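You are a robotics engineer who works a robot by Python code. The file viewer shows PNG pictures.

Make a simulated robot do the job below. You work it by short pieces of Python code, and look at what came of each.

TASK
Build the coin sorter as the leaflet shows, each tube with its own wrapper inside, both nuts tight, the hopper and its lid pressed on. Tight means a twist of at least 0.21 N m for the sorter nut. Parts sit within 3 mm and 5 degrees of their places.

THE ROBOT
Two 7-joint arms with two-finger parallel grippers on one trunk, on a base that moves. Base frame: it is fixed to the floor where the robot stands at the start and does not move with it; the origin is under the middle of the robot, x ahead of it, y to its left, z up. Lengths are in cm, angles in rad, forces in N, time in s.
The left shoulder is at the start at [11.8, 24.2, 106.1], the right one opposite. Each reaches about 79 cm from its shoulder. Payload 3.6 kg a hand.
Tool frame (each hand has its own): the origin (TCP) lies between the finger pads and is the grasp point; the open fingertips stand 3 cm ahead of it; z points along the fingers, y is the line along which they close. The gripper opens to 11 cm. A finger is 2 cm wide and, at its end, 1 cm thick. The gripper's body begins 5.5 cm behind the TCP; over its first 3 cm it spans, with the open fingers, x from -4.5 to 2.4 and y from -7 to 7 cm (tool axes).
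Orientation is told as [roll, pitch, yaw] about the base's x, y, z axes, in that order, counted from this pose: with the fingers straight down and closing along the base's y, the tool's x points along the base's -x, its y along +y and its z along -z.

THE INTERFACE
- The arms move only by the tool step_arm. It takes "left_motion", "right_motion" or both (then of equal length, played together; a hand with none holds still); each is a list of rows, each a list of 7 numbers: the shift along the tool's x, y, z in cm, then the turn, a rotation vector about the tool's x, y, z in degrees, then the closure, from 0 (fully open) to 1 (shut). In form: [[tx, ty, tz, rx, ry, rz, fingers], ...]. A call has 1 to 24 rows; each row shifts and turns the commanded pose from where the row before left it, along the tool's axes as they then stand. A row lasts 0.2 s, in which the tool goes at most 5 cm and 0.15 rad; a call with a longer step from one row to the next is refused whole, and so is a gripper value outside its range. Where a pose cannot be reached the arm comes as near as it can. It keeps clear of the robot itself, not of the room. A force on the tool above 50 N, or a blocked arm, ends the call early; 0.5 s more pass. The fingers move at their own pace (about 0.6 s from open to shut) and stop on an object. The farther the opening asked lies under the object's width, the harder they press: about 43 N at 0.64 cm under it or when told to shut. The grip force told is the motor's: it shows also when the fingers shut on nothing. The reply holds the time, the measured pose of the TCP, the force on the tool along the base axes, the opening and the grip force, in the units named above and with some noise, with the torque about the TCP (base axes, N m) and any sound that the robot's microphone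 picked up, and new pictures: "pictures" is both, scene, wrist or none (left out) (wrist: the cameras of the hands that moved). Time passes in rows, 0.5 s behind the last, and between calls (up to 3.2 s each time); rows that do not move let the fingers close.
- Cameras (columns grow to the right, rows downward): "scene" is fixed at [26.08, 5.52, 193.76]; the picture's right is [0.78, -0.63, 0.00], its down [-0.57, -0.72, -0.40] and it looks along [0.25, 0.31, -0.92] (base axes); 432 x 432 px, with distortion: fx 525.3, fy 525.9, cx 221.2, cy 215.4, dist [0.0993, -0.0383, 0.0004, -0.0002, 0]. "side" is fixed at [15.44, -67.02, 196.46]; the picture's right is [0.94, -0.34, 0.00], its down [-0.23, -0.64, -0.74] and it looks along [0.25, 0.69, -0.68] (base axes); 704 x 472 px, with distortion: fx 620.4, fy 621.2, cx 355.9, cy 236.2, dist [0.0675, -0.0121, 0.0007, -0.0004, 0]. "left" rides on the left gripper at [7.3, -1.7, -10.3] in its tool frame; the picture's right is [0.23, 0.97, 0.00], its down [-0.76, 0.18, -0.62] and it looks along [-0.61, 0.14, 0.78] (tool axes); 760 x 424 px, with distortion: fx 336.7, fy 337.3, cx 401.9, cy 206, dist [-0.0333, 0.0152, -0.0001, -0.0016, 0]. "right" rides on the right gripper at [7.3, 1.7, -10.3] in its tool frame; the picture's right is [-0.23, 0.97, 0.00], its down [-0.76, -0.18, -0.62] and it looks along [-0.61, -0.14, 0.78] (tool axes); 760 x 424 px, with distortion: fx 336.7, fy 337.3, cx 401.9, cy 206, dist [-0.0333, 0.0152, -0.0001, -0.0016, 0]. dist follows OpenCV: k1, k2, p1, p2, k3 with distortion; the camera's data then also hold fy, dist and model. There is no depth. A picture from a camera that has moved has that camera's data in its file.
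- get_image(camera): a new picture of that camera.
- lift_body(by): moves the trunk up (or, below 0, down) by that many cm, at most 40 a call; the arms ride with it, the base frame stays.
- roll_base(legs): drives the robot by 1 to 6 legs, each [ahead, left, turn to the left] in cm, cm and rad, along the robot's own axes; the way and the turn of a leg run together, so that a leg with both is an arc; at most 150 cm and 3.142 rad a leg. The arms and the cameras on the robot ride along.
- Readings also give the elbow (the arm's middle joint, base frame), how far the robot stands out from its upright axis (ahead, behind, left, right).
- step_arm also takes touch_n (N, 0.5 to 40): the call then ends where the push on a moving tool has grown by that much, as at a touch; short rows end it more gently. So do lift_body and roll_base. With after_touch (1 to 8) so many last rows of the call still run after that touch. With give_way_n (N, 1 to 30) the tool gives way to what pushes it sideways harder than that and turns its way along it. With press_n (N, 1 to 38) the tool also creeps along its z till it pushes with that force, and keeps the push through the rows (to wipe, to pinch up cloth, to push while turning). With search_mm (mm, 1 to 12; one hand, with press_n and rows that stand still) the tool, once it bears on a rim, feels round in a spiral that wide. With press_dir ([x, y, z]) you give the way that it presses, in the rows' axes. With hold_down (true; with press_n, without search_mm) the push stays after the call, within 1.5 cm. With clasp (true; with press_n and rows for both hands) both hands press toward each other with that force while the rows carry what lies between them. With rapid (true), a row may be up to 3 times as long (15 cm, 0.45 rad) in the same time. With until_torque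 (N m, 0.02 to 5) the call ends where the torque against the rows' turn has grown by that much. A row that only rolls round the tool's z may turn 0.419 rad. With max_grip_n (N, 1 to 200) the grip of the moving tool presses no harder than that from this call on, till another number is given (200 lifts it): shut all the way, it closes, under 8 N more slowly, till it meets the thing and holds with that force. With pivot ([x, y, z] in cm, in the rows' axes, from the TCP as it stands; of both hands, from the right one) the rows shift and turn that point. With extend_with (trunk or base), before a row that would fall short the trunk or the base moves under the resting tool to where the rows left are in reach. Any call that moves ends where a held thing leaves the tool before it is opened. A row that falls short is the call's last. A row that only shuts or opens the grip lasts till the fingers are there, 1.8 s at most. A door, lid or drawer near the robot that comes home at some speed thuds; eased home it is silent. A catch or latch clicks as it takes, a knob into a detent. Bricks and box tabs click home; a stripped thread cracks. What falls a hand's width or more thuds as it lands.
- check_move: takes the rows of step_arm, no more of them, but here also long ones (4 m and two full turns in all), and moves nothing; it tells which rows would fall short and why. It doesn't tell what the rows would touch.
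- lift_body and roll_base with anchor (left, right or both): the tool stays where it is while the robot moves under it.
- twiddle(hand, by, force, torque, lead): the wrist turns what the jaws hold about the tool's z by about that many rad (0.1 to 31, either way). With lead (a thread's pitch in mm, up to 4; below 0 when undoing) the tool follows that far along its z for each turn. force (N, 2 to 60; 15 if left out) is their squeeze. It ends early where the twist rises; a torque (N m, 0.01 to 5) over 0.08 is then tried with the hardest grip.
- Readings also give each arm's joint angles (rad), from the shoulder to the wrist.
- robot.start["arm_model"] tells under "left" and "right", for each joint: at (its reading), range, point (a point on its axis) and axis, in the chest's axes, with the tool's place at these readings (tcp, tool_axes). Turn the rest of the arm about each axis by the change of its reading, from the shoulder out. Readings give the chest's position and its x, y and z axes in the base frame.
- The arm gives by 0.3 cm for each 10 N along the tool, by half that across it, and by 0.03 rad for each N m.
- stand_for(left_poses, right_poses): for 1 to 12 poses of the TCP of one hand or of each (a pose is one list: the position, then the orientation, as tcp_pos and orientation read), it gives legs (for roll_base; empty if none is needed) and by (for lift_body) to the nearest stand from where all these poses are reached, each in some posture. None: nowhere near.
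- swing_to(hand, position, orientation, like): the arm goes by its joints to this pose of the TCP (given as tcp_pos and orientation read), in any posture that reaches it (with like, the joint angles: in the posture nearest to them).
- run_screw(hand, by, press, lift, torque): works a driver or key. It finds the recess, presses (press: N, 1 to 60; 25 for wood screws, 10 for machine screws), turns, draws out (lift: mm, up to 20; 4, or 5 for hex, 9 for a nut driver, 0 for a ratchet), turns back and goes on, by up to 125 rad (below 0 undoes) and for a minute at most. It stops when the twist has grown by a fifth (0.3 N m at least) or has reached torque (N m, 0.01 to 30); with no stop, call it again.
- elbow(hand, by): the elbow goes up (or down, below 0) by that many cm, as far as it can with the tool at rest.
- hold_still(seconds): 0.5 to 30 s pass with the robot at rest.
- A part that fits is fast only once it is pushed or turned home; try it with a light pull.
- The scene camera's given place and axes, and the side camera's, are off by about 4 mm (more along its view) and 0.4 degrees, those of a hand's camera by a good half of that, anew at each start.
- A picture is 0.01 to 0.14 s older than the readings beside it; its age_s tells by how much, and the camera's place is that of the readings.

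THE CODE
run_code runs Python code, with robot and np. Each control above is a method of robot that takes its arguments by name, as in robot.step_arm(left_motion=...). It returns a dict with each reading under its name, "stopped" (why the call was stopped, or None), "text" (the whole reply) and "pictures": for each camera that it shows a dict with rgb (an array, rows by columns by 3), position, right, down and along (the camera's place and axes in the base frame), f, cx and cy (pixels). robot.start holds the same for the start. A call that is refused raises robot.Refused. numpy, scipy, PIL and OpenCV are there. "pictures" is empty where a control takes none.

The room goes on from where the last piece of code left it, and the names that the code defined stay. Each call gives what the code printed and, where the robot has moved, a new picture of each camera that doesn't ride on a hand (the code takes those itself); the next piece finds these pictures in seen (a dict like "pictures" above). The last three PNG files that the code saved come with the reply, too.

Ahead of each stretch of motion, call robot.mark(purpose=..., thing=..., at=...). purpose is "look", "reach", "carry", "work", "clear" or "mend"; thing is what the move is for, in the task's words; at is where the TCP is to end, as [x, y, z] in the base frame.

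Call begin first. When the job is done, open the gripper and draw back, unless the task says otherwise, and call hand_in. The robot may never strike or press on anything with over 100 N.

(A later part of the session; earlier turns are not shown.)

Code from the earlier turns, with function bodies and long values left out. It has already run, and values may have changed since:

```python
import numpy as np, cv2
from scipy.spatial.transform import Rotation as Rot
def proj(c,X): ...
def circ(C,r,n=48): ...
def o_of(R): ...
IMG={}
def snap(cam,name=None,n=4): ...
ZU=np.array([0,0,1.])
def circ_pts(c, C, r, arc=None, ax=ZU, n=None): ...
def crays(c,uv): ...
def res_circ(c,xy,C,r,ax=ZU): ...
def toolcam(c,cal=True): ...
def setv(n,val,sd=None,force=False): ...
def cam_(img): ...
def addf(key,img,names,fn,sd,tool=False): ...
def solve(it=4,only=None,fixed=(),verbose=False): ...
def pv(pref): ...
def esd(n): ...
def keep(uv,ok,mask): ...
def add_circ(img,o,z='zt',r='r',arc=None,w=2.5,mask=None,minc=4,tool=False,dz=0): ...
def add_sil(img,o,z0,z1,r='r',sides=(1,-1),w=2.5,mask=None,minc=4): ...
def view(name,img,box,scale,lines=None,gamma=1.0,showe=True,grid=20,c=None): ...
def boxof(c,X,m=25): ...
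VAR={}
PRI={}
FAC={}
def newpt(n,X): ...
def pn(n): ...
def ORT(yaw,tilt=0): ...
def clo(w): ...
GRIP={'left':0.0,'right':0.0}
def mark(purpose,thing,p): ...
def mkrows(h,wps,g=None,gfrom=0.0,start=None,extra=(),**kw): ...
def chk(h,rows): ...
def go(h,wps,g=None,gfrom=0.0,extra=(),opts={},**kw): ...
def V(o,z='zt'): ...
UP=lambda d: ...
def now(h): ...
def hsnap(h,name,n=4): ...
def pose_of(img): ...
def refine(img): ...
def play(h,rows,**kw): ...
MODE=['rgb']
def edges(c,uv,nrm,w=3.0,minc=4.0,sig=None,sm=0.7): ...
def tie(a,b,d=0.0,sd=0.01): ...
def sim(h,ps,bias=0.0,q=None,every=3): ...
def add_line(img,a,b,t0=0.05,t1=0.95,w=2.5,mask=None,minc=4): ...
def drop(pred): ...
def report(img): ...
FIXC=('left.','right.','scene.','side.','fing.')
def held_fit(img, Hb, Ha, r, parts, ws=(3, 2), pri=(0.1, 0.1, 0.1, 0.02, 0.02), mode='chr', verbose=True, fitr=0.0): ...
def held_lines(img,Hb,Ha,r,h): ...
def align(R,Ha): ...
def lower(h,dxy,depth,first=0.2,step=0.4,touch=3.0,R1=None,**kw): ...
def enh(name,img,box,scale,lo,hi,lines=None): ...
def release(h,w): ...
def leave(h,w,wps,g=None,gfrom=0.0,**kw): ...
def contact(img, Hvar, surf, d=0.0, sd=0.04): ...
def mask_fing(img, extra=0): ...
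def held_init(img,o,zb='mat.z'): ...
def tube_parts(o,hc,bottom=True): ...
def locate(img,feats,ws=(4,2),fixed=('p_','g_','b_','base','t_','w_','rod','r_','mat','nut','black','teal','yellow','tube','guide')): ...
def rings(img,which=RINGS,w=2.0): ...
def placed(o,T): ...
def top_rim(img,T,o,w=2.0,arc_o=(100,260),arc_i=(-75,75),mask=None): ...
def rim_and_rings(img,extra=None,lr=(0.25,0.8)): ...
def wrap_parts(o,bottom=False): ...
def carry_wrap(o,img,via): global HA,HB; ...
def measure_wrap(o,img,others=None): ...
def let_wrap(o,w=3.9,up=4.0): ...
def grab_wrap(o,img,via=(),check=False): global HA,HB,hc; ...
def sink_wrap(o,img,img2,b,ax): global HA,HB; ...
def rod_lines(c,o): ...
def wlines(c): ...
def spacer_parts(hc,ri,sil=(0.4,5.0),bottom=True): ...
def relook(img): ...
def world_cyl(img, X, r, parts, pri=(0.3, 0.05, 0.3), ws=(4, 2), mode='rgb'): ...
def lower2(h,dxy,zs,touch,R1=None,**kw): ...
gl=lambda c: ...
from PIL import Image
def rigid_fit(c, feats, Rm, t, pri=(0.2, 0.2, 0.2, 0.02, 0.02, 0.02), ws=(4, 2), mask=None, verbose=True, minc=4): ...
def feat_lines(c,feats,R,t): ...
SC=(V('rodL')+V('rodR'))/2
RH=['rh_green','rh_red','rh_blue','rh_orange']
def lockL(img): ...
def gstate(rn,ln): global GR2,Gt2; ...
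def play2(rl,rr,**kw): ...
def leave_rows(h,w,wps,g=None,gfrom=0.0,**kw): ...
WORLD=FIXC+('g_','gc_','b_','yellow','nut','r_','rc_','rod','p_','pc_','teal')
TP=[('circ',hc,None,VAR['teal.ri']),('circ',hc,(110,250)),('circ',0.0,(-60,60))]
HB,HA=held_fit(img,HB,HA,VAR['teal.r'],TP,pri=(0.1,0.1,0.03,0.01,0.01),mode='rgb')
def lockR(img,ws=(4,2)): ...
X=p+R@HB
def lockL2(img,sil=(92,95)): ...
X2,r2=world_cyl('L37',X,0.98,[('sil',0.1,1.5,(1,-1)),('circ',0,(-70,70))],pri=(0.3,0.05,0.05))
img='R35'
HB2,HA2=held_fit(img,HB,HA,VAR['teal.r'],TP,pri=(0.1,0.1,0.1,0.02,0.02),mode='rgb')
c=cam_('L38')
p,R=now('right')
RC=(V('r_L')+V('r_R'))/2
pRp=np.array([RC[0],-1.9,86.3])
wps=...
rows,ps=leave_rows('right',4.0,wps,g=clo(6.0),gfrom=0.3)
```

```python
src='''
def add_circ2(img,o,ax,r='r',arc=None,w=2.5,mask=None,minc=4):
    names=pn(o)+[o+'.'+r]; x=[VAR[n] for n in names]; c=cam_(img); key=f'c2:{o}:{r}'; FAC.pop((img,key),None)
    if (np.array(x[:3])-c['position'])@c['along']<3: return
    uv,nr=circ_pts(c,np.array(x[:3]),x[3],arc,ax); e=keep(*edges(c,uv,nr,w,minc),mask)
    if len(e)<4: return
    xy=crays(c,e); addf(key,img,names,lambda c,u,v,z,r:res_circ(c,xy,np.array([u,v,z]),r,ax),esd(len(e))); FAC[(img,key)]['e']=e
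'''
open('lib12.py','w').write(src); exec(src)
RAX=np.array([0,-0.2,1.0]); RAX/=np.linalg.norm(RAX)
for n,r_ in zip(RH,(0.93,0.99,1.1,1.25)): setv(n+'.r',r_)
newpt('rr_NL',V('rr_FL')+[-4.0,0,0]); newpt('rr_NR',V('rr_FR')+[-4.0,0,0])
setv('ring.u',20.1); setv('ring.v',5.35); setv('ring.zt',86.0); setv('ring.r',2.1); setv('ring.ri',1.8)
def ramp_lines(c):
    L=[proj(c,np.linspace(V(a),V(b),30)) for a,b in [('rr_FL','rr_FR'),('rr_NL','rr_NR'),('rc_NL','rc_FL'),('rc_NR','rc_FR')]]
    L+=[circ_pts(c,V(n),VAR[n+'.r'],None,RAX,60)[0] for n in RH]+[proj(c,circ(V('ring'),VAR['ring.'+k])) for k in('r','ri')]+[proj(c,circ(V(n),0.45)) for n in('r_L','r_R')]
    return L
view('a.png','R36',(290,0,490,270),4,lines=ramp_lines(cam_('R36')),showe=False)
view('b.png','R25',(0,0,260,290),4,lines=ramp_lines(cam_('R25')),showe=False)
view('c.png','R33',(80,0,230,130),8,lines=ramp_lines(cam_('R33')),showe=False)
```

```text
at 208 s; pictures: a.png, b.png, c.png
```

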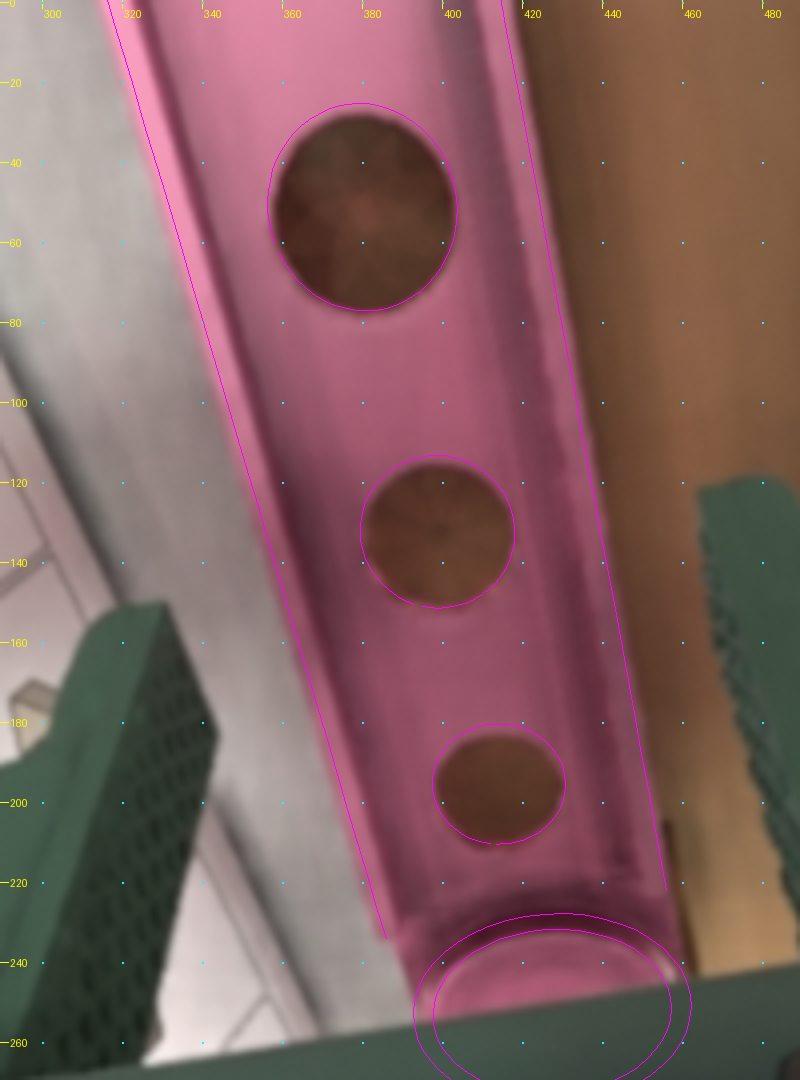

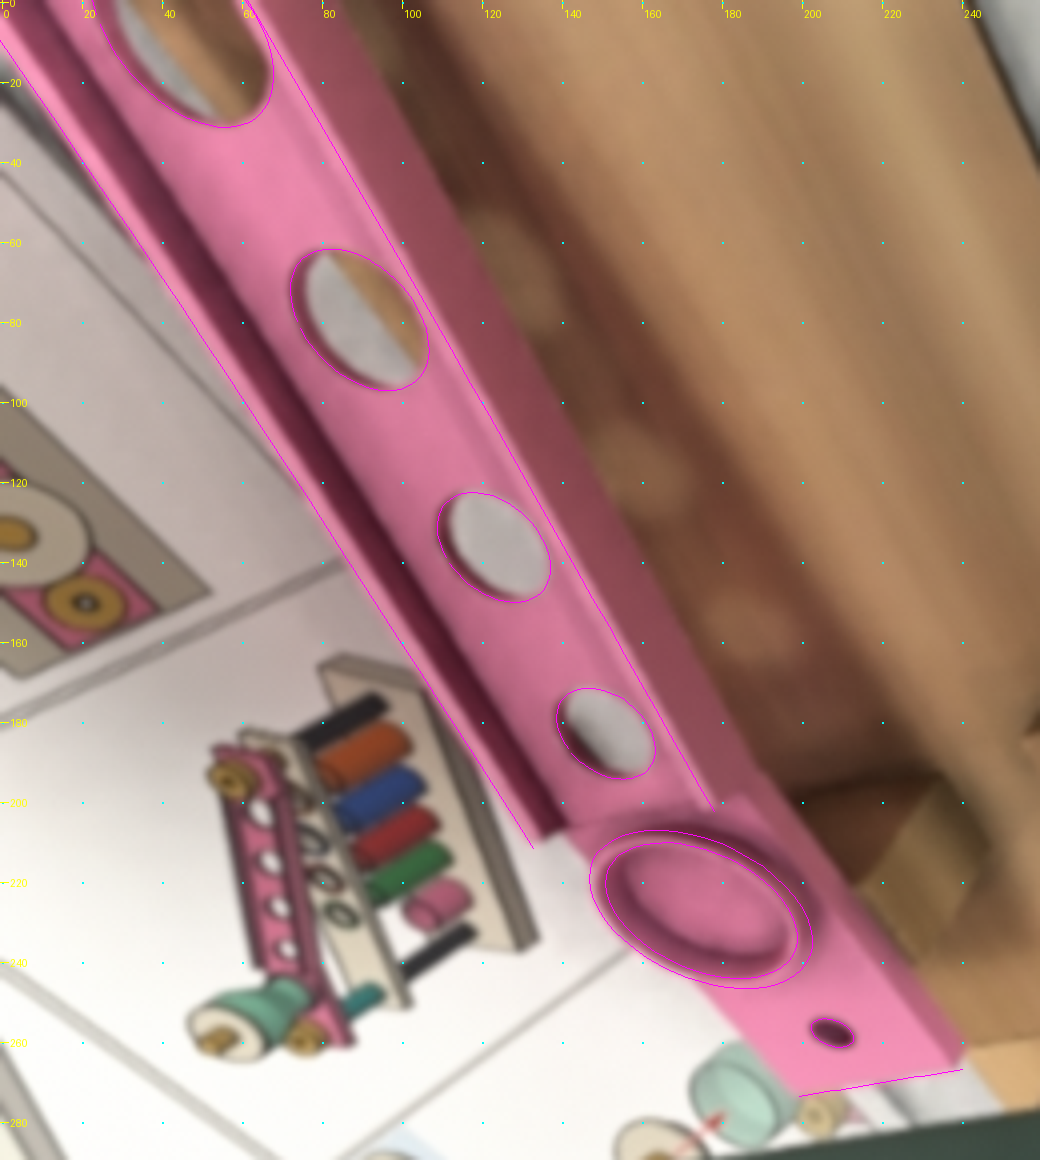

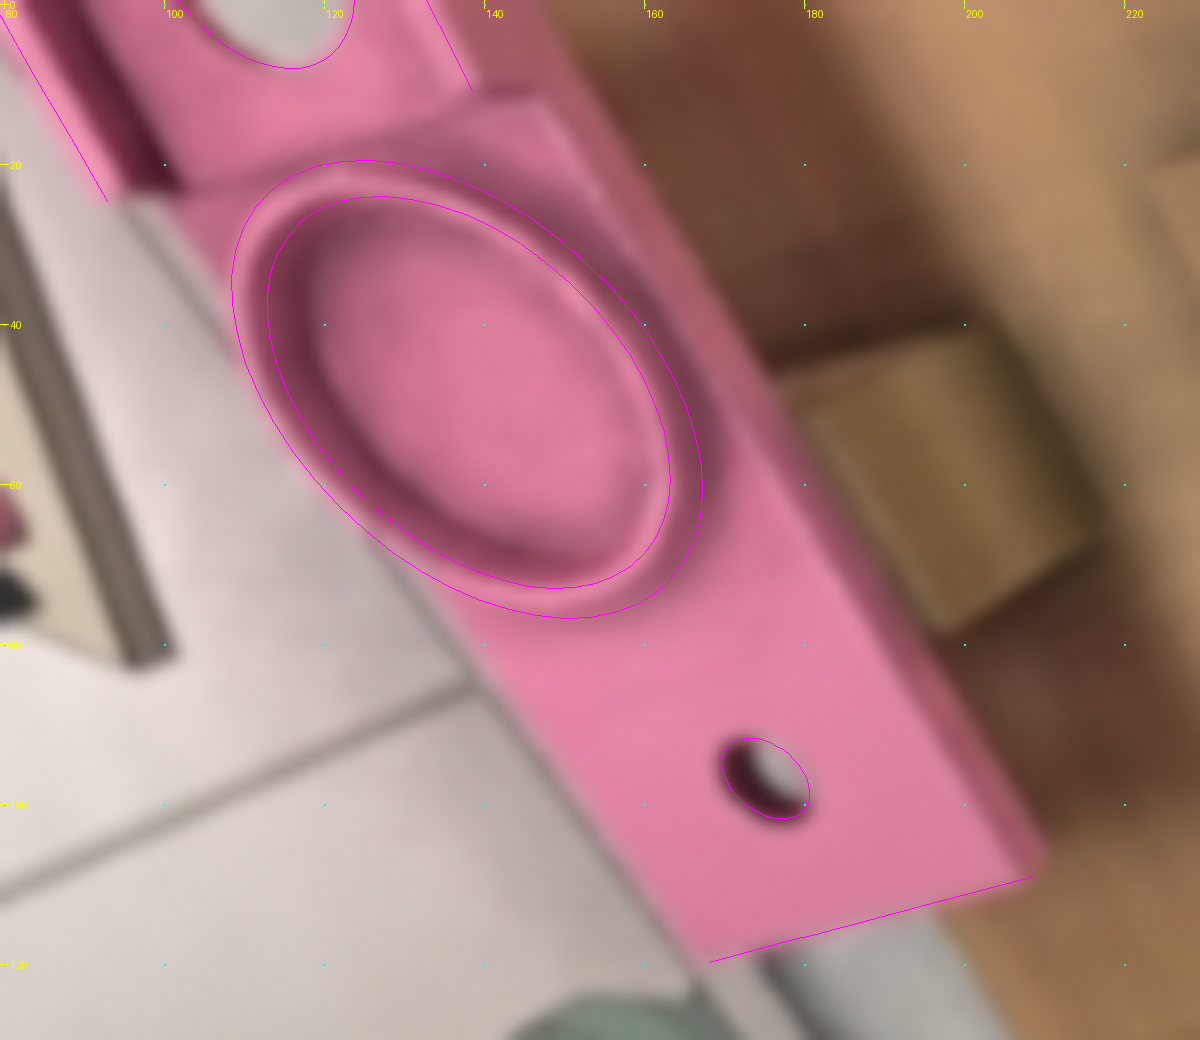

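```python
imgs=['R24','R25','R28','R33','R34','R36','L33','L36']
for n in ['rr_FL','rr_FR','rr_NL','rr_NR']:
    PRI[n+'.v']=(VAR[n+'.v'],0.01)
tie('rr_FL.zt','rr_NL.zt',0,0.02); tie('rr_FR.zt','rr_NR.zt',0,0.02)
def ramp_obs(img,w):
    mk=mask_fing(img); MODE[0]='rgb'
    for n in RH:
        if img=='R36' or img[0]=='R': add_circ2(img,n,RAX,w=w,mask=mk,arc=None if img=='R36' else None)
    add_line(img,'rr_FL','rr_FR',0.03,0.97,w=w,mask=mk)
    add_line(img,'rr_NL','rr_NR',0.03,0.97,w=min(w,1.5) if img!='R36' else w,mask=mk)
    if img in('R25','R28','R33','R34','L36','R24'):
        add_circ(img,'ring',r='ri',w=min(w,1.5),mask=mk); add_circ(img,'r_L',w=w,mask=mk)
for w in (3,1.5):
    for img in imgs: ramp_obs(img,w)
    add_line('R36','b_FL','b_FR',0.05,0.7,w=w,mask=mask_fing('R36'))
    solve(3,only=lambda k:k[0] in imgs or k[1].split(':')[1] in ('r_L','r_R'),fixed=FIXC+('g_','gc_','b_','yellow','nut','rod','p_','pc_','teal'))
for img in imgs: report(img)
for n in RH+['r_L','r_R','ring','rr_FL','rr_FR','rr_NL','rr_NR','R36']: pv(n)
print(pose_of('R36')[0],now('right')[0],np.degrees(o_of(pose_of('R36')[1])))
view('a.png','R36',(290,0,490,270),4,lines=ramp_lines(cam_('R36')))
```

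```text
Traceback (most recent call last):
  File "code104", line 16, in <module>
    solve(3,only=lambda k:k[0] in imgs or k[1].split(':')[1] in ('r_L','r_R'),fixed=FIXC+('g_','gc_','b_','yellow','nut','rod','p_','pc_','teal'))
    ~~~~~^^^^^^^^^^^^^^^^^^^^^^^^^^^^^^^^^^^^^^^^^^^^^^^^^^^^^^^^^^^^^^^^^^^^^^^^^^^^^^^^^^^^^^^^^^^^^^^^^^^^^^^^^^^^^^^^^^^^^^^^^^^^^^^^^^^^^^^^^
  File "code104", line 16, in <lambda>
    solve(3,only=lambda k:k[0] in imgs or k[1].split(':')[1] in ('r_L','r_R'),fixed=FIXC+('g_','gc_','b_','yellow','nut','rod','p_','pc_','teal'))
                                          ~~~~~~~~~~~~~~~^^^
IndexError: list index out of range
at 208 s; pictures: none, as the robot has not moved
```

```python
for w in (3,1.5):
    for img in imgs: ramp_obs(img,w)
    add_line('R36','b_FL','b_FR',0.05,0.7,w=w,mask=mask_fing('R36'))
    solve(3,only=lambda k:k[0] in imgs or any(s in k[1] for s in ('r_L','r_R')),fixed=FIXC+('g_','gc_','b_','yellow','nut','rod','p_','pc_','teal')+tuple(f'{i}.n' for i in IMG if i not in imgs))
for img in imgs: report(img)
for n in RH+['r_L','r_R','ring','rr_FL','rr_FR','rr_NL','rr_NR','R36']: pv(n)
print(pose_of('R36')[0],now('right')[0],np.degrees(o_of(pose_of('R36')[1])))
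view('a.png','R36',(290,0,490,270),4,lines=ramp_lines(cam_('R36')))
```

```text
R24 {'c2:rh_green:r': (25, 0.13, 0.87), 'c2:rh_red:r': (28, 0.18, 0.6), 'c2:rh_blue:r': (31, 0.06, 0.39), 'c2:rh_orange:r': (11, -0.04, 0.14), 'l:rr_FL:rr_FR': (47, 0.02, 0.37), 'l:rr_NL:rr_NR': (50, 0.05, 0.12), 'c:ring:zt:ri': (53, 0.23, 0.77), 'c:r_L:zt:r': (16, -0.18, 0.69)}
R25 {'l:b_NL:b_NR': (29, 0.01, 0.09), 'l:rc_NL:rc_FL': (12, 0.0, 0.34), 'l:rc_NL:rc_NR': (20, -0.03, 0.93), 'c2:rh_green:r': (29, 0.34, 0.62), 'c2:rh_red:r': (32, 0.22, 0.52), 'c2:rh_blue:r': (36, 0.15, 0.37), 'c2:rh_orange:r': (22, 0.03, 0.35), 'l:rr_FL:rr_FR': (50, 0.03, 0.46), 'l:rr_NL:rr_NR': (50, 0.01, 0.09), 'c:ring:zt:ri': (57, 0.15, 0.8), 'c:r_L:zt:r': (16, -0.09, 0.12)}
R28 {'c2:rh_green:r': (30, 0.33, 0.59), 'c2:rh_red:r': (34, 0.17, 0.63), 'c2:rh_blue:r': (38, 0.18, 0.57), 'c2:rh_orange:r': (8, 0.09, 0.39), 'l:rr_FL:rr_FR': (50, 0.13, 0.32), 'l:rr_NL:rr_NR': (50, -0.01, 0.09), 'c:ring:zt:ri': (58, 0.08, 0.86), 'c:r_L:zt:r': (16, -0.1, 0.16)}
R33 {'l:pc_NL:pc_NR': (32, -0.35, 0.36), 'l:pc_FL:pc_FR': (14, -0.15, 0.26), 'l:pc_NL:pc_FL': (6, 0.11, 0.15), 'l:pc_FL:pc_NL': (4, -0.07, 0.09), 'c:p_L:zt:r': (10, 0.38, 0.45), 'c:nut1:zt:r': (17, -0.13, 0.18), 'l:b_NL:b_NR': (17, 0.45, 0.43), 'l:b_NL:b_FL': (6, -0.78, 0.76), 'c2:rh_green:r': (6, -0.11, 0.58), 'l:rr_FL:rr_FR': (4, -0.42, 0.38), 'c:ring:zt:ri': (50, -0.06, 1.06), 'c:r_L:zt:r': (16, 0.2, 0.41)}
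R34 {'l:pc_NL:pc_NR': (36, -0.42, 0.4), 'l:pc_FL:pc_FR': (14, -0.04, 0.13), 'l:pc_NL:pc_FL': (4, -0.1, 0.1), 'c:p_L:zt:r': (10, 0.2, 0.27), 'c:nut1:zt:r': (19, -0.07, 0.15), 'l:b_NL:b_NR': (20, 0.34, 0.35), 'c2:rh_green:r': (9, -0.2, 0.93), 'l:rr_FL:rr_FR': (6, -0.01, 0.24), 'c:ring:zt:ri': (52, 0.1, 0.84), 'c:r_L:zt:r': (13, 0.33, 0.42)}
R36 {'c2:rh_green:r': (49, -0.31, 0.62), 'c2:rh_red:r': (57, -0.47, 0.6), 'c2:rh_blue:r': (66, -0.26, 0.34), 'l:rr_FL:rr_FR': (50, 0.01, 0.19), 'l:rr_NL:rr_NR': (50, 0.04, 0.21), 'l:b_FL:b_FR': (36, 0.02, 0.13)}
L33 {'c:p_orange:zt:ro': (56, 0.1, 0.29), 'l:pc_NR:pc_NL': (32, 0.6, 0.61), 'l:pc_FR:pc_FL': (37, -0.41, 0.44), 'l:pc_NR:pc_FR': (8, -0.04, 0.09), 's:rodR:rod.r:1': (14, -0.04, 0.33), 's:rodR:rod.r:-1': (13, -0.13, 0.51), 'c:r_R:zt:r': (16, 0.08, 0.21), 'l:rc_NR:rc_FR': (12, -0.02, 0.32), 'l:rr_FL:rr_FR': (24, -0.07, 0.25), 'l:rr_NL:rr_NR': (35, -0.08, 0.15)}
L36 {'s:rodL:rod.r:1': (14, 0.07, 0.13), 's:rodL:rod.r:-1': (14, -0.24, 0.26), 'c:nut1:zt:ri': (16, 0.34, 0.38), 'l:b_FL:b_FR': (28, 0.16, 0.18), 'l:b_NL:b_FL': (27, -0.29, 0.53), 'l:pc_NL:pc_FL': (15, 0.16, 0.19), 'l:pc_NL:pc_NR': (15, -0.78, 0.79), 'c:ring:zt:ri': (24, -0.04, 0.54), 'c:r_L:zt:r': (16, -0.11, 0.16)}
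rh_green u=20.119(0.017) v=1.608(0.010) zt=85.069(0.018) r=0.885(0.004)
rh_red u=20.117(0.019) v=-2.025(0.013) zt=84.378(0.022) r=0.958(0.004)
rh_blue u=20.113(0.020) v=-5.811(0.013) zt=83.626(0.024) r=1.072(0.004)
rh_orange u=20.243(0.074) v=-9.853(0.021) zt=82.711(0.079) r=1.192(0.012)
r_L u=20.096(0.007) v=9.482(0.006) zt=85.455(0.007) r=0.449(0.003)
r_R u=20.080(0.009) v=-13.509(0.006) zt=82.466(0.008) r=0.459(0.004)
ring u=20.053(0.017) v=5.306(0.010) zt=86.081(0.017) r=2.100(9.000) ri=1.865(0.005)
rr_FL u=22.249(0.026) v=3.057(0.010) zt=86.102(0.027)
rr_FR u=22.198(0.032) v=-11.855(0.010) zt=83.149(0.032)
rr_NL u=18.007(0.019) v=3.056(0.010) zt=86.106(0.025)
rr_NR u=18.019(0.025) v=-11.855(0.010) zt=83.150(0.031)
R36 n0=-0.012(0.025) n1=-0.054(0.019) n2=-0.064(0.022) n3=0.000(0.001) n4=-0.000(0.001) n5=-0.001(0.001)
[20.05170628 -1.99161157 89.4333924 ] [20.05515325 -1.90616663 89.41820238] [-4.03927190e-03 -4.43731843e-05  8.98753694e+01]
at 208 s; pictures: a.png
```

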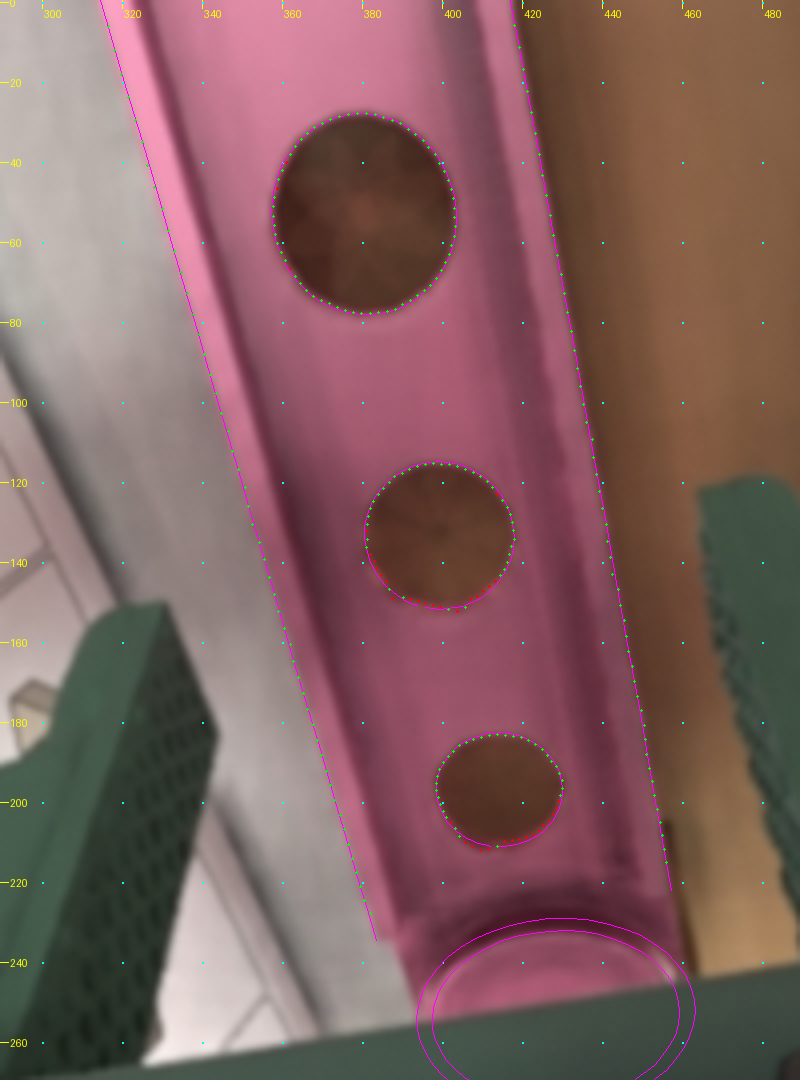

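```python
refine('R36')
pRp=np.array([20.10,-1.9,86.3]); mark('reach','pink ramp',pRp)
r=go('right',[(pRp,ORT(89.95))],extra=[GRIP['right'],1.0],opts=dict(max_grip_n=45),step=1.6)
hsnap('right','R37')
RC=(V('r_L')+V('r_R'))/2
RF=[('c',V(n)-RC,VAR[n+'.r'],RAX,None,'rgb') for n in RH[:3]]+[('l',V(a)-RC,V(b)-RC,'rgb') for a,b in [('rr_FR','rr_FL'),('rr_NR','rr_NL')]]
p,R=pose_of('R37')
RR,Rt=rigid_fit(toolcam(IMG['R37']),RF,R.T,R.T@(RC-p),mask=mask_fing('R37'),pri=(0.2,0.2,0.1,0.003,0.003,0.02))
print(Rt,np.degrees(Rot.from_matrix(ORT(90)@RR).as_rotvec()).round(2))
c=toolcam(IMG['R37']); view('a.png','R37',(260,0,520,270),4,lines=feat_lines(c,RF,RR,Rt),c=c,showe=False)
```

```text
refine [-0.003 -0.085  0.015]
6 rows -> [20.1 -1.9 86.3]
   + left_mean force [0.04, 0.02, -0.11]
   + right_mean force [0.01, 0.22, -0.08]
right t 210.5 T [20.14 -1.87 86.28] rpy [1.600e-01 5.000e-02 8.996e+01] F [0.1, 0.8, -0.1] M [-0.03, -0.04, -0.03] w 4.1 g 43.2 elb [  6. -27. 107.] q [1.91, 0.16, -1.68, 1.34, -2.05, 1.79, 2.17] inn [ 0.1   0.07 -0.05]
rigid d [ 0.023  0.015 -0.009] deg [ 0.05  0.04 -0.18] sd [0.004 0.007 0.013] [0.13 0.17 0.06] res [('c', 33, -0.35, 0.39), ('c', 68, -0.48, 0.78), ('c', 80, -0.45, 0.43), ('l', 28, -0.08, 0.26), ('l', 18, -0.02, 0.17)]
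[0.12538432 0.02391912 2.32985105] [ 0.1  -0.12 -0.15]
at 211 s; pictures: scene, side, a.png
```

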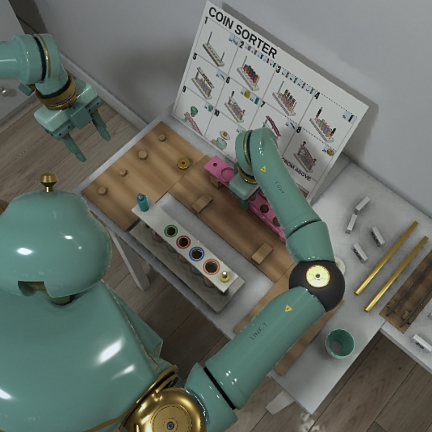

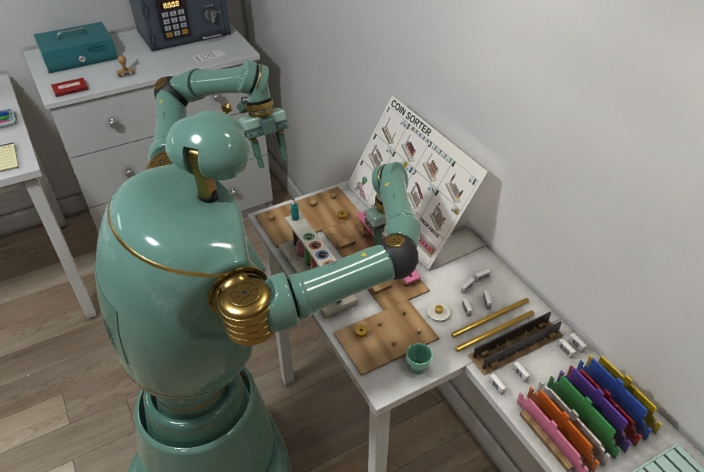

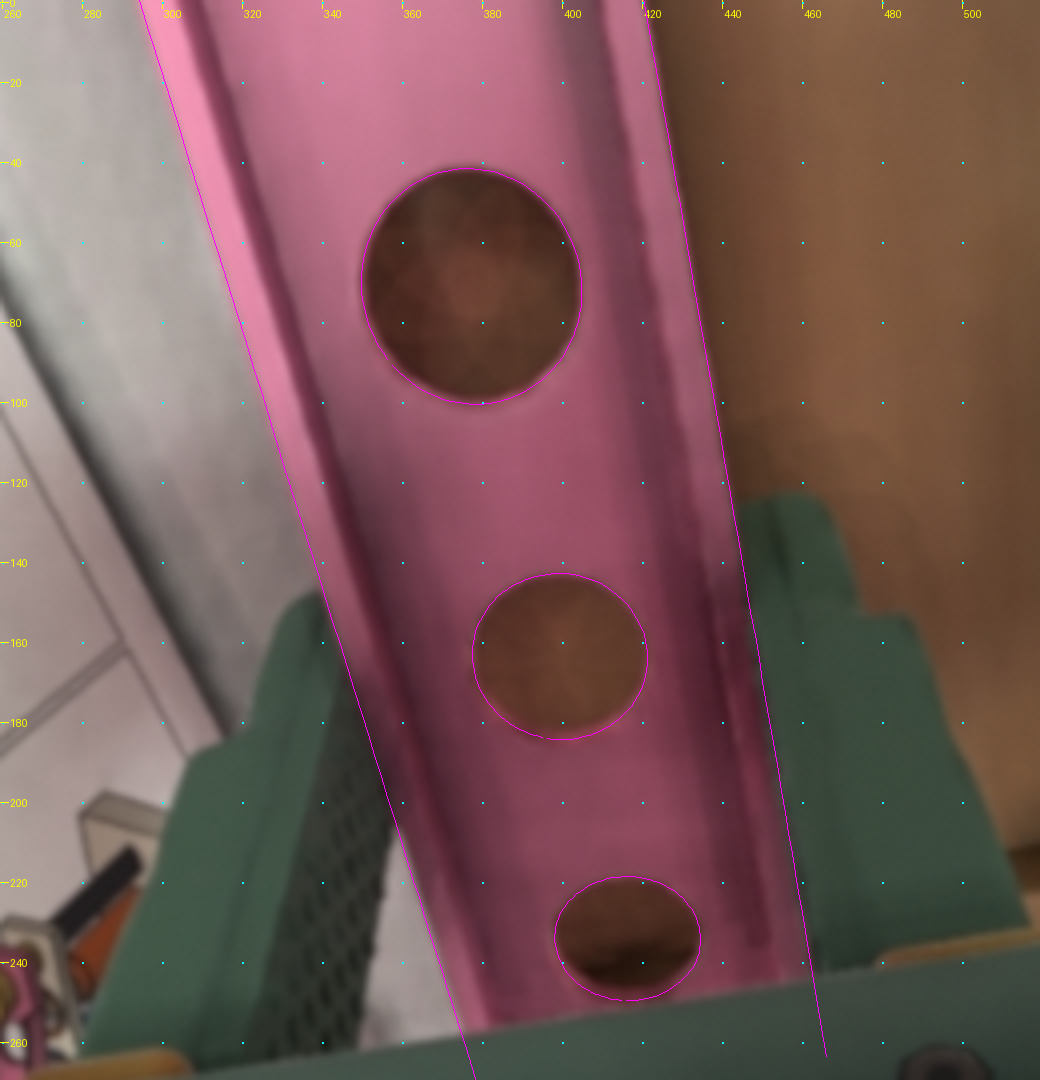

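```python
RR=ORT(90).T.copy(); Rt=np.array([0.125,0.0,2.33]); R1=ORT(90.06)
p1=np.array([SC[0],SC[1],97.67])-R1@Rt; print(p1)
p0,Rn=now('right')
mark('carry','pink ramp',p1-UP(2.9))
wps=[(p0+UP(5),Rn),(np.array([14.0,-1.3,98.5]),R1),(np.array([4.5,-0.4,101.2]),R1),(p1+[0,0,0.6],R1),(p1,R1)]
rows,ps=mkrows('right',wps,step=2.8); print(np.round([q[0] for q in ps],1))
r=go('right',wps,step=2.8)
hsnap('right','R38'); hsnap('left','L40'); snap('scene','S33',12)
RR2,Rt2=rigid_fit(toolcam(IMG['R38']),RF,RR,Rt,mask=mask_fing('R38'),pri=(0.2,0.2,0.1,0.03,0.003,0.02))
p,R=pose_of('R38'); Rw_,tw=R@RR,p+R@Rt
print('hL',(Rw_@(V('r_L')-RC)+tw).round(3),V('rodL').round(3),'hR',(Rw_@(V('r_R')-RC)+tw).round(3),V('rodR').round(3))
RE=[('l',V('rc_NL')-RC,V('rc_FL')-RC,'rgb'),('c',V('r_L')-RC,0.45,ZU,None,'rgb'),('l',V('rc_NL')-RC,V('rc_NL')-RC+[0,-4,0],'rgb'),('l',V('rc_FL')-RC,V('rc_FL')-RC+[0,-4,0],'rgb'),('c',V('ring')-RC,VAR['ring.ri'],ZU,None,'rgb')]
RE2=[('l',V('rc_NR')-RC,V('rc_FR')-RC,'rgb'),('c',V('r_R')-RC,0.45,ZU,None,'rgb'),('c',V('rh_orange')*[0,1,1]+[20.11,-0.05,0.06]-RC,1.22,RAX,None,'rgb')]+RF[2:]
def lockL3(img):
    for w in (3,1.5):
        add_circ(img,'nut1',r='ri',w=w); add_circ(img,'nut1',arc=(100,260),w=w)
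        add_line(img,'b_FL','b_FR',0.05,0.5,w=w); add_line(img,'b_NL','b_FL',0.05,0.95,w=w); add_line(img,'pc_NL','pc_FL',w=w)
        solve(2,only=lambda k:k[0]==img,fixed=WORLD)
    report(img); pv(img)
lockL3('L40'); c=cam_('L40')
view('a.png','L40',(320,180,420,270),12,lines=feat_lines(c,RE,Rw_,tw)+rod_lines(c,'rodL'),showe=False)
c=cam_('S33'); hR=Rw_@(V('r_R')-RC)+tw
view('b.png','S33',boxof(c,np.array([hR,tw]),22),14,lines=feat_lines(c,RE2,Rw_,tw)+rod_lines(c,'rodR')[:1],showe=False)
```

```text
[ 2.1584183e-01 -5.8800377e-02  1.0000000e+02]
[[ 2.010e+01 -1.900e+00  8.720e+01]
 [ 2.010e+01 -1.900e+00  8.980e+01]
 [ 1.930e+01 -1.800e+00  9.220e+01]
 [ 1.750e+01 -1.600e+00  9.440e+01]
 [ 1.570e+01 -1.500e+00  9.650e+01]
 [ 1.370e+01 -1.300e+00  9.840e+01]
 [ 1.110e+01 -1.000e+00  9.930e+01]
 [ 8.500e+00 -8.000e-01  1.001e+02]
 [ 5.800e+00 -5.000e-01  1.008e+02]
 [ 3.100e+00 -3.000e-01  1.010e+02]
 [ 8.000e-01 -1.000e-01  1.005e+02]
 [ 2.000e-01 -1.000e-01  1.000e+02]]
12 rows -> [ 2.2e-01 -6.0e-02  1.0e+02]
right t 213.3 T [  0.26  -0.14 100.03] rpy [-6.000e-02 -5.000e-02  9.006e+01] F [-0.5, 0.0, -1.4] M [-0.04, 0.0, 0.02] w 4.1 g 43.3 elb [  5. -29. 116.] q [2.14, 0.21, -1.4, 2.0, -1.9, 2.04, 2.7] inn [ 0.06 -0.1   0.04]
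rigid d [-0.014  0.031 -0.102] deg [ 0.32  0.01 -0.16] sd [0.005 0.008 0.014] [0.25 0.17 0.07] res [('c', 33, -0.02, 0.55), ('c', 66, -0.35, 0.63), ('c', 80, -0.18, 0.91), ('l', 28, -0.13, 0.8), ('l', 18, -0.03, 0.27)]
hL [ 0.258 11.231 99.206] [ 0.204 11.313 97.74 ] hR [  0.269 -11.757  96.196] [  0.228 -11.681  94.762]
L40 {'c:nut1:zt:ri': (16, 0.32, 0.4), 'c:nut1:zt:r': (19, -0.32, 0.35), 'l:b_FL:b_FR': (24, 0.07, 0.12), 'l:b_NL:b_FL': (27, -0.23, 0.52), 'l:pc_NL:pc_FL': (15, 0.24, 0.26)}
L40 n0=0.080(0.032) n1=-0.069(0.026) n2=0.025(0.034) n3=-0.000(0.001) n4=0.001(0.001) n5=0.001(0.001)
at 213 s; pictures: scene, side, a.png, b.png
```

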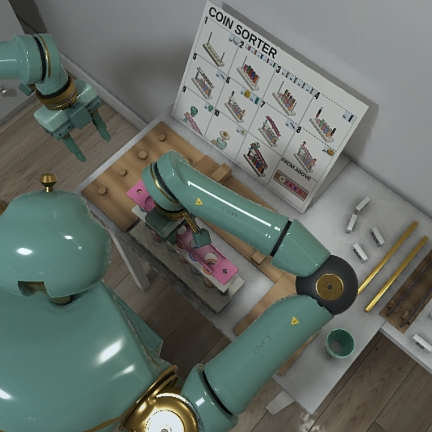

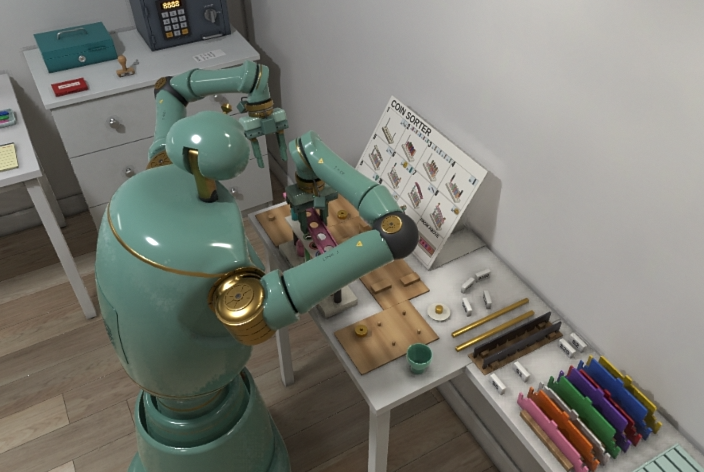

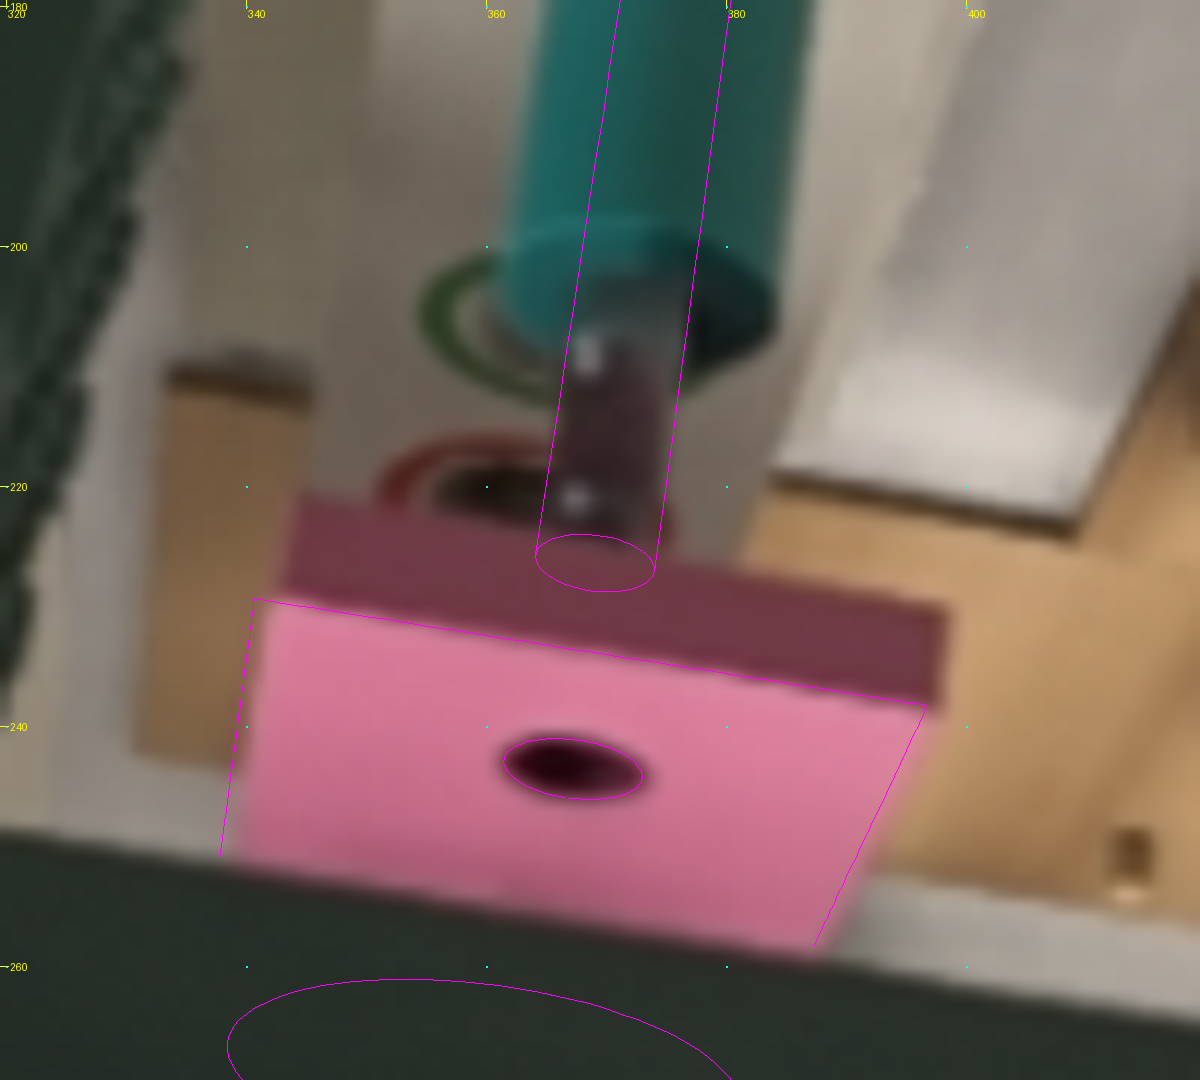

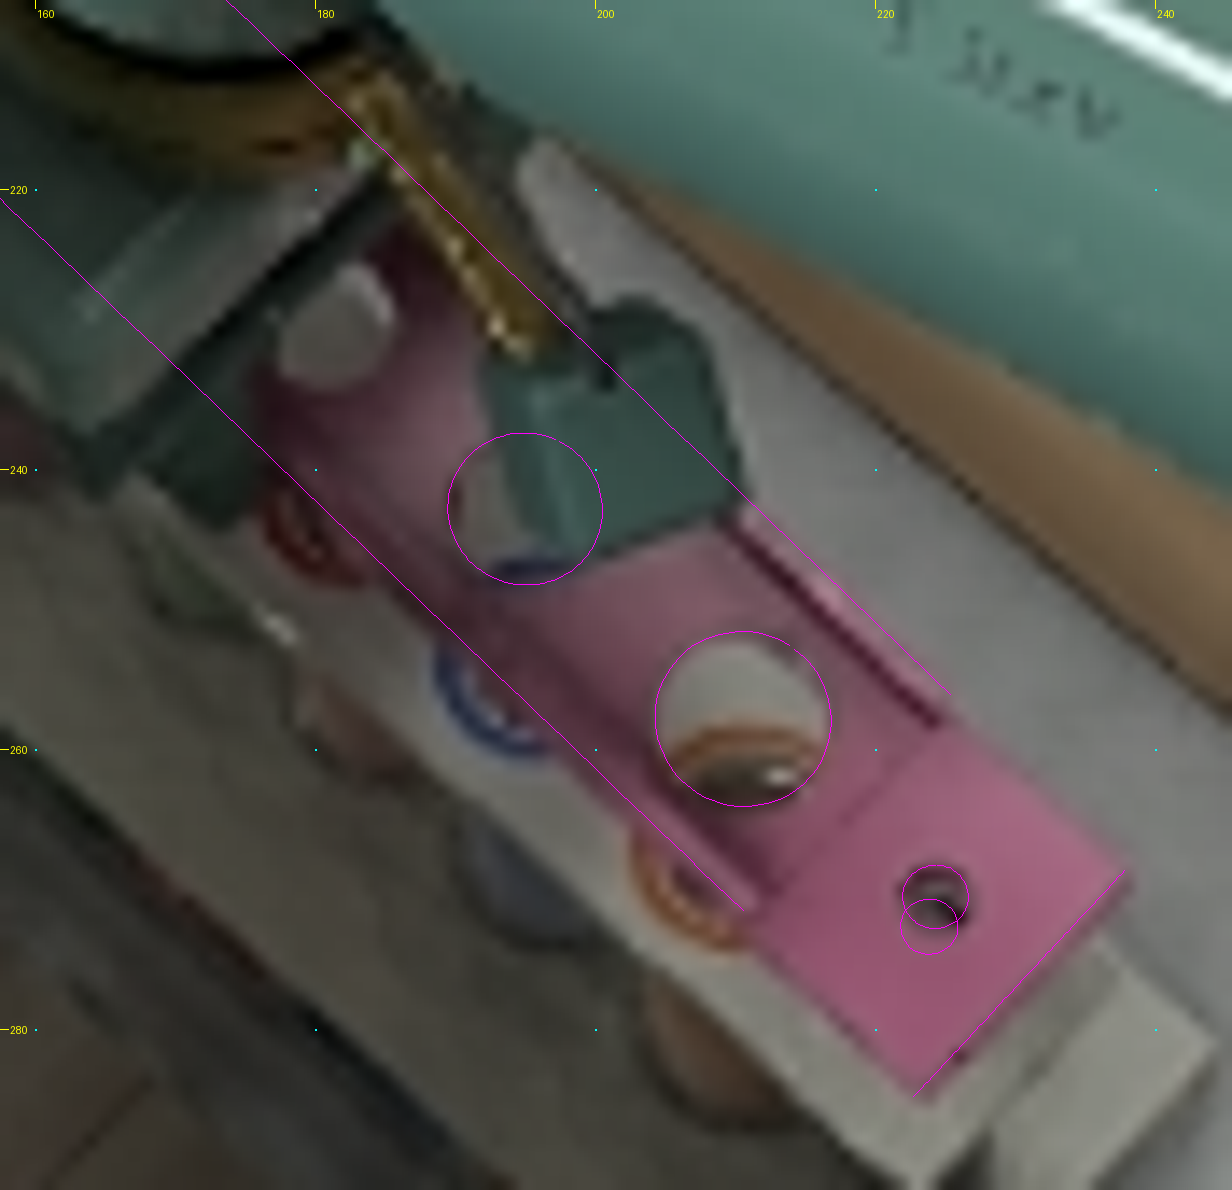

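```python
def rstate(ln,sn,Rw_,tw):
    c=cam_(ln)
    Ra,ta=rigid_fit(c,RE[:2],Rw_,tw,pri=(0.2,0.1,0.05,0.002,0.002,0.002),ws=(3,2),verbose=False)
    print('left cam hL',(Ra@(V('r_L')-RC)+ta-V('rodL')).round(3))
    c=cam_(sn)
    Rb,tb=rigid_fit(c,[RE2[0][:-1]+('chr',),RE2[1],RE2[2][:-1]+('chr',),('l',V('rc_FR')-RC,V('rc_FR')-RC+[0,3,0],'chr'),('l',V('rc_NR')-RC,V('rc_NR')-RC+[0,3,0],'chr')],Rw_,tw,pri=(0.2,0.2,0.02,0.001,0.001,0.002),ws=(2,1.5))
    print('scene cam hR',(Rb@(V('r_R')-RC)+tb-V('rodR')).round(3))
    Rb,tb=rigid_fit(c,[RE2[1]],Rw_,tw,pri=(0.2,0.2,0.02,0.001,0.001,0.002),ws=(2,1.5),verbose=False)
    print('scene cam hR (hole only)',(Rb@(V('r_R')-RC)+tb-V('rodR')).round(3))
rstate('L40','S33',Rw_,tw)
# scene bias: same fit on the ramp at rest
for sn in ['S32']:
    Rb,tb=rigid_fit(cam_(sn),[RE2[0][:-1]+('chr',),RE2[1],RE2[2][:-1]+('chr',)],np.eye(3),RC,pri=(0.2,0.2,0.02,0.001,0.001,0.002),ws=(2,1.5))
img='R38'; mk=mask_fing(img)
Image.fromarray(np.uint8(np.clip(IMG['R38']['rgb'],0,255))).resize((1520,848),Image.LANCZOS).save('a.png')
```

```text
left cam hL [ 0.061 -0.083  1.462]
rigid d [ 0.009 -0.091  0.001] deg [-0.   -0.    0.06] sd [0.026 0.017 0.02 ] [0.06 0.06 0.11] res [('l', 7, 0.3, 0.16), ('c', 16, 0.01, 0.32), ('c', 19, -0.17, 0.42), ('l', 5, 0.19, 0.05), ('l', 5, 0.11, 0.17)]
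scene cam hR [ 0.061 -0.168  1.436]
scene cam hR (hole only) [ 0.051 -0.09   1.434]
rigid d [-0.137 -0.076 -0.   ] deg [-0.    0.    0.01] sd [0.037 0.029 0.02 ] [0.06 0.06 0.11] res [('c', 14, -0.33, 0.84), ('c', 9, 0.03, 0.27)]
at 213 s; pictures: a.png
```

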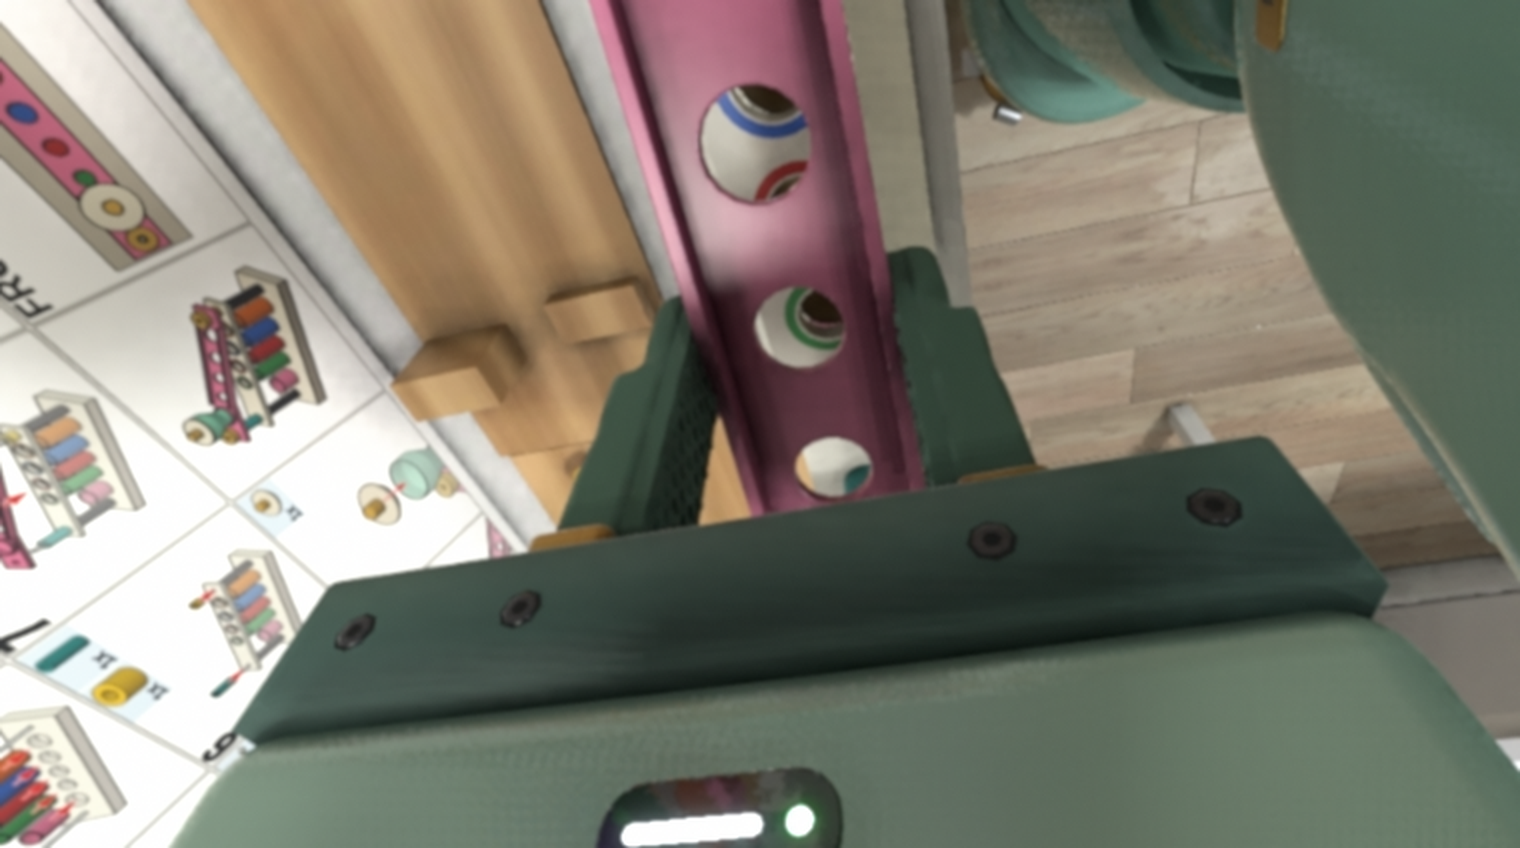

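```python
mark('carry','pink ramp',p1-UP(2.8))
r=lower2('right',(-0.05,0.085),[0.15,0.4,0.65,0.9,1.2,1.5,1.8,2.05,2.25,2.45,2.65,2.8,2.95,3.1,3.25],4.5)
hsnap('right','R39'); hsnap('left','L41'); snap('scene','S34',12)
RR2,Rt2=rigid_fit(toolcam(IMG['R39']),RF,RR,Rt,mask=mask_fing('R39'),pri=(0.2,0.2,0.1,0.03,0.003,0.02))
p,R=pose_of('R39'); Rw_,tw=R@RR,p+R@Rt
print('hL',(Rw_@(V('r_L')-RC)+tw).round(3),'hR',(Rw_@(V('r_R')-RC)+tw).round(3))
lockL3('L41'); c=cam_('L41')
view('a.png','L41',(320,160,420,260),11,lines=feat_lines(c,RE,Rw_,tw)+rod_lines(c,'rodL')[:1],showe=False)
c=cam_('D31') ; snap('side','D34',12); c=cam_('D34'); view('b.png','D34',boxof(c,np.array([V('rodR'),V('rodR',85)]),25),14,showe=False)
```

```text
+ stopped in row 15 (right hand) the force on the tool changed by as much as was asked; the commanded pose now lies on the row's line, as far along as the tool got
   STOPPED stopped in row 15 (right hand): the force on the tool changed by as much as was asked; the commanded pose now lies on the row's line, as far along as the tool got
right t 216.7 T [ 1.400e-01 -8.000e-02  9.732e+01] rpy [-6.000e-02 -7.000e-02  9.007e+01] F [-0.3, -0.3, -1.1] M [0.01, 0.0, 0.0] w 4.1 g 42.9 elb [  5. -29. 114.] q [2.09, 0.21, -1.43, 2.03, -1.94, 2.0, 2.75] inn [ 0.06 -0.1   0.04]
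went [-0.12  0.06 -2.71]
rigid d [-0.012 -0.005 -0.023] deg [-0.8  -0.05 -0.1 ] sd [0.005 0.008 0.014] [0.21 0.17 0.07] res [('c', 33, 0.04, 0.54), ('c', 68, -0.42, 0.81), ('c', 81, 0.36, 0.85), ('l', 28, -0.22, 0.61), ('l', 18, -0.02, 0.14)]
hL [ 0.134 11.29  96.499] hR [  0.151 -11.698  93.483]
L41 {'c:nut1:zt:ri': (16, 0.3, 0.41), 'c:nut1:zt:r': (19, -0.28, 0.31), 'l:b_FL:b_FR': (24, 0.05, 0.1), 'l:b_NL:b_FL': (27, -0.22, 0.51), 'l:pc_NL:pc_FL': (15, 0.23, 0.26)}
L41 n0=0.079(0.032) n1=-0.066(0.026) n2=0.029(0.034) n3=-0.000(0.001) n4=0.001(0.001) n5=0.001(0.001)
at 217 s; pictures: scene, side, a.png, b.png
```

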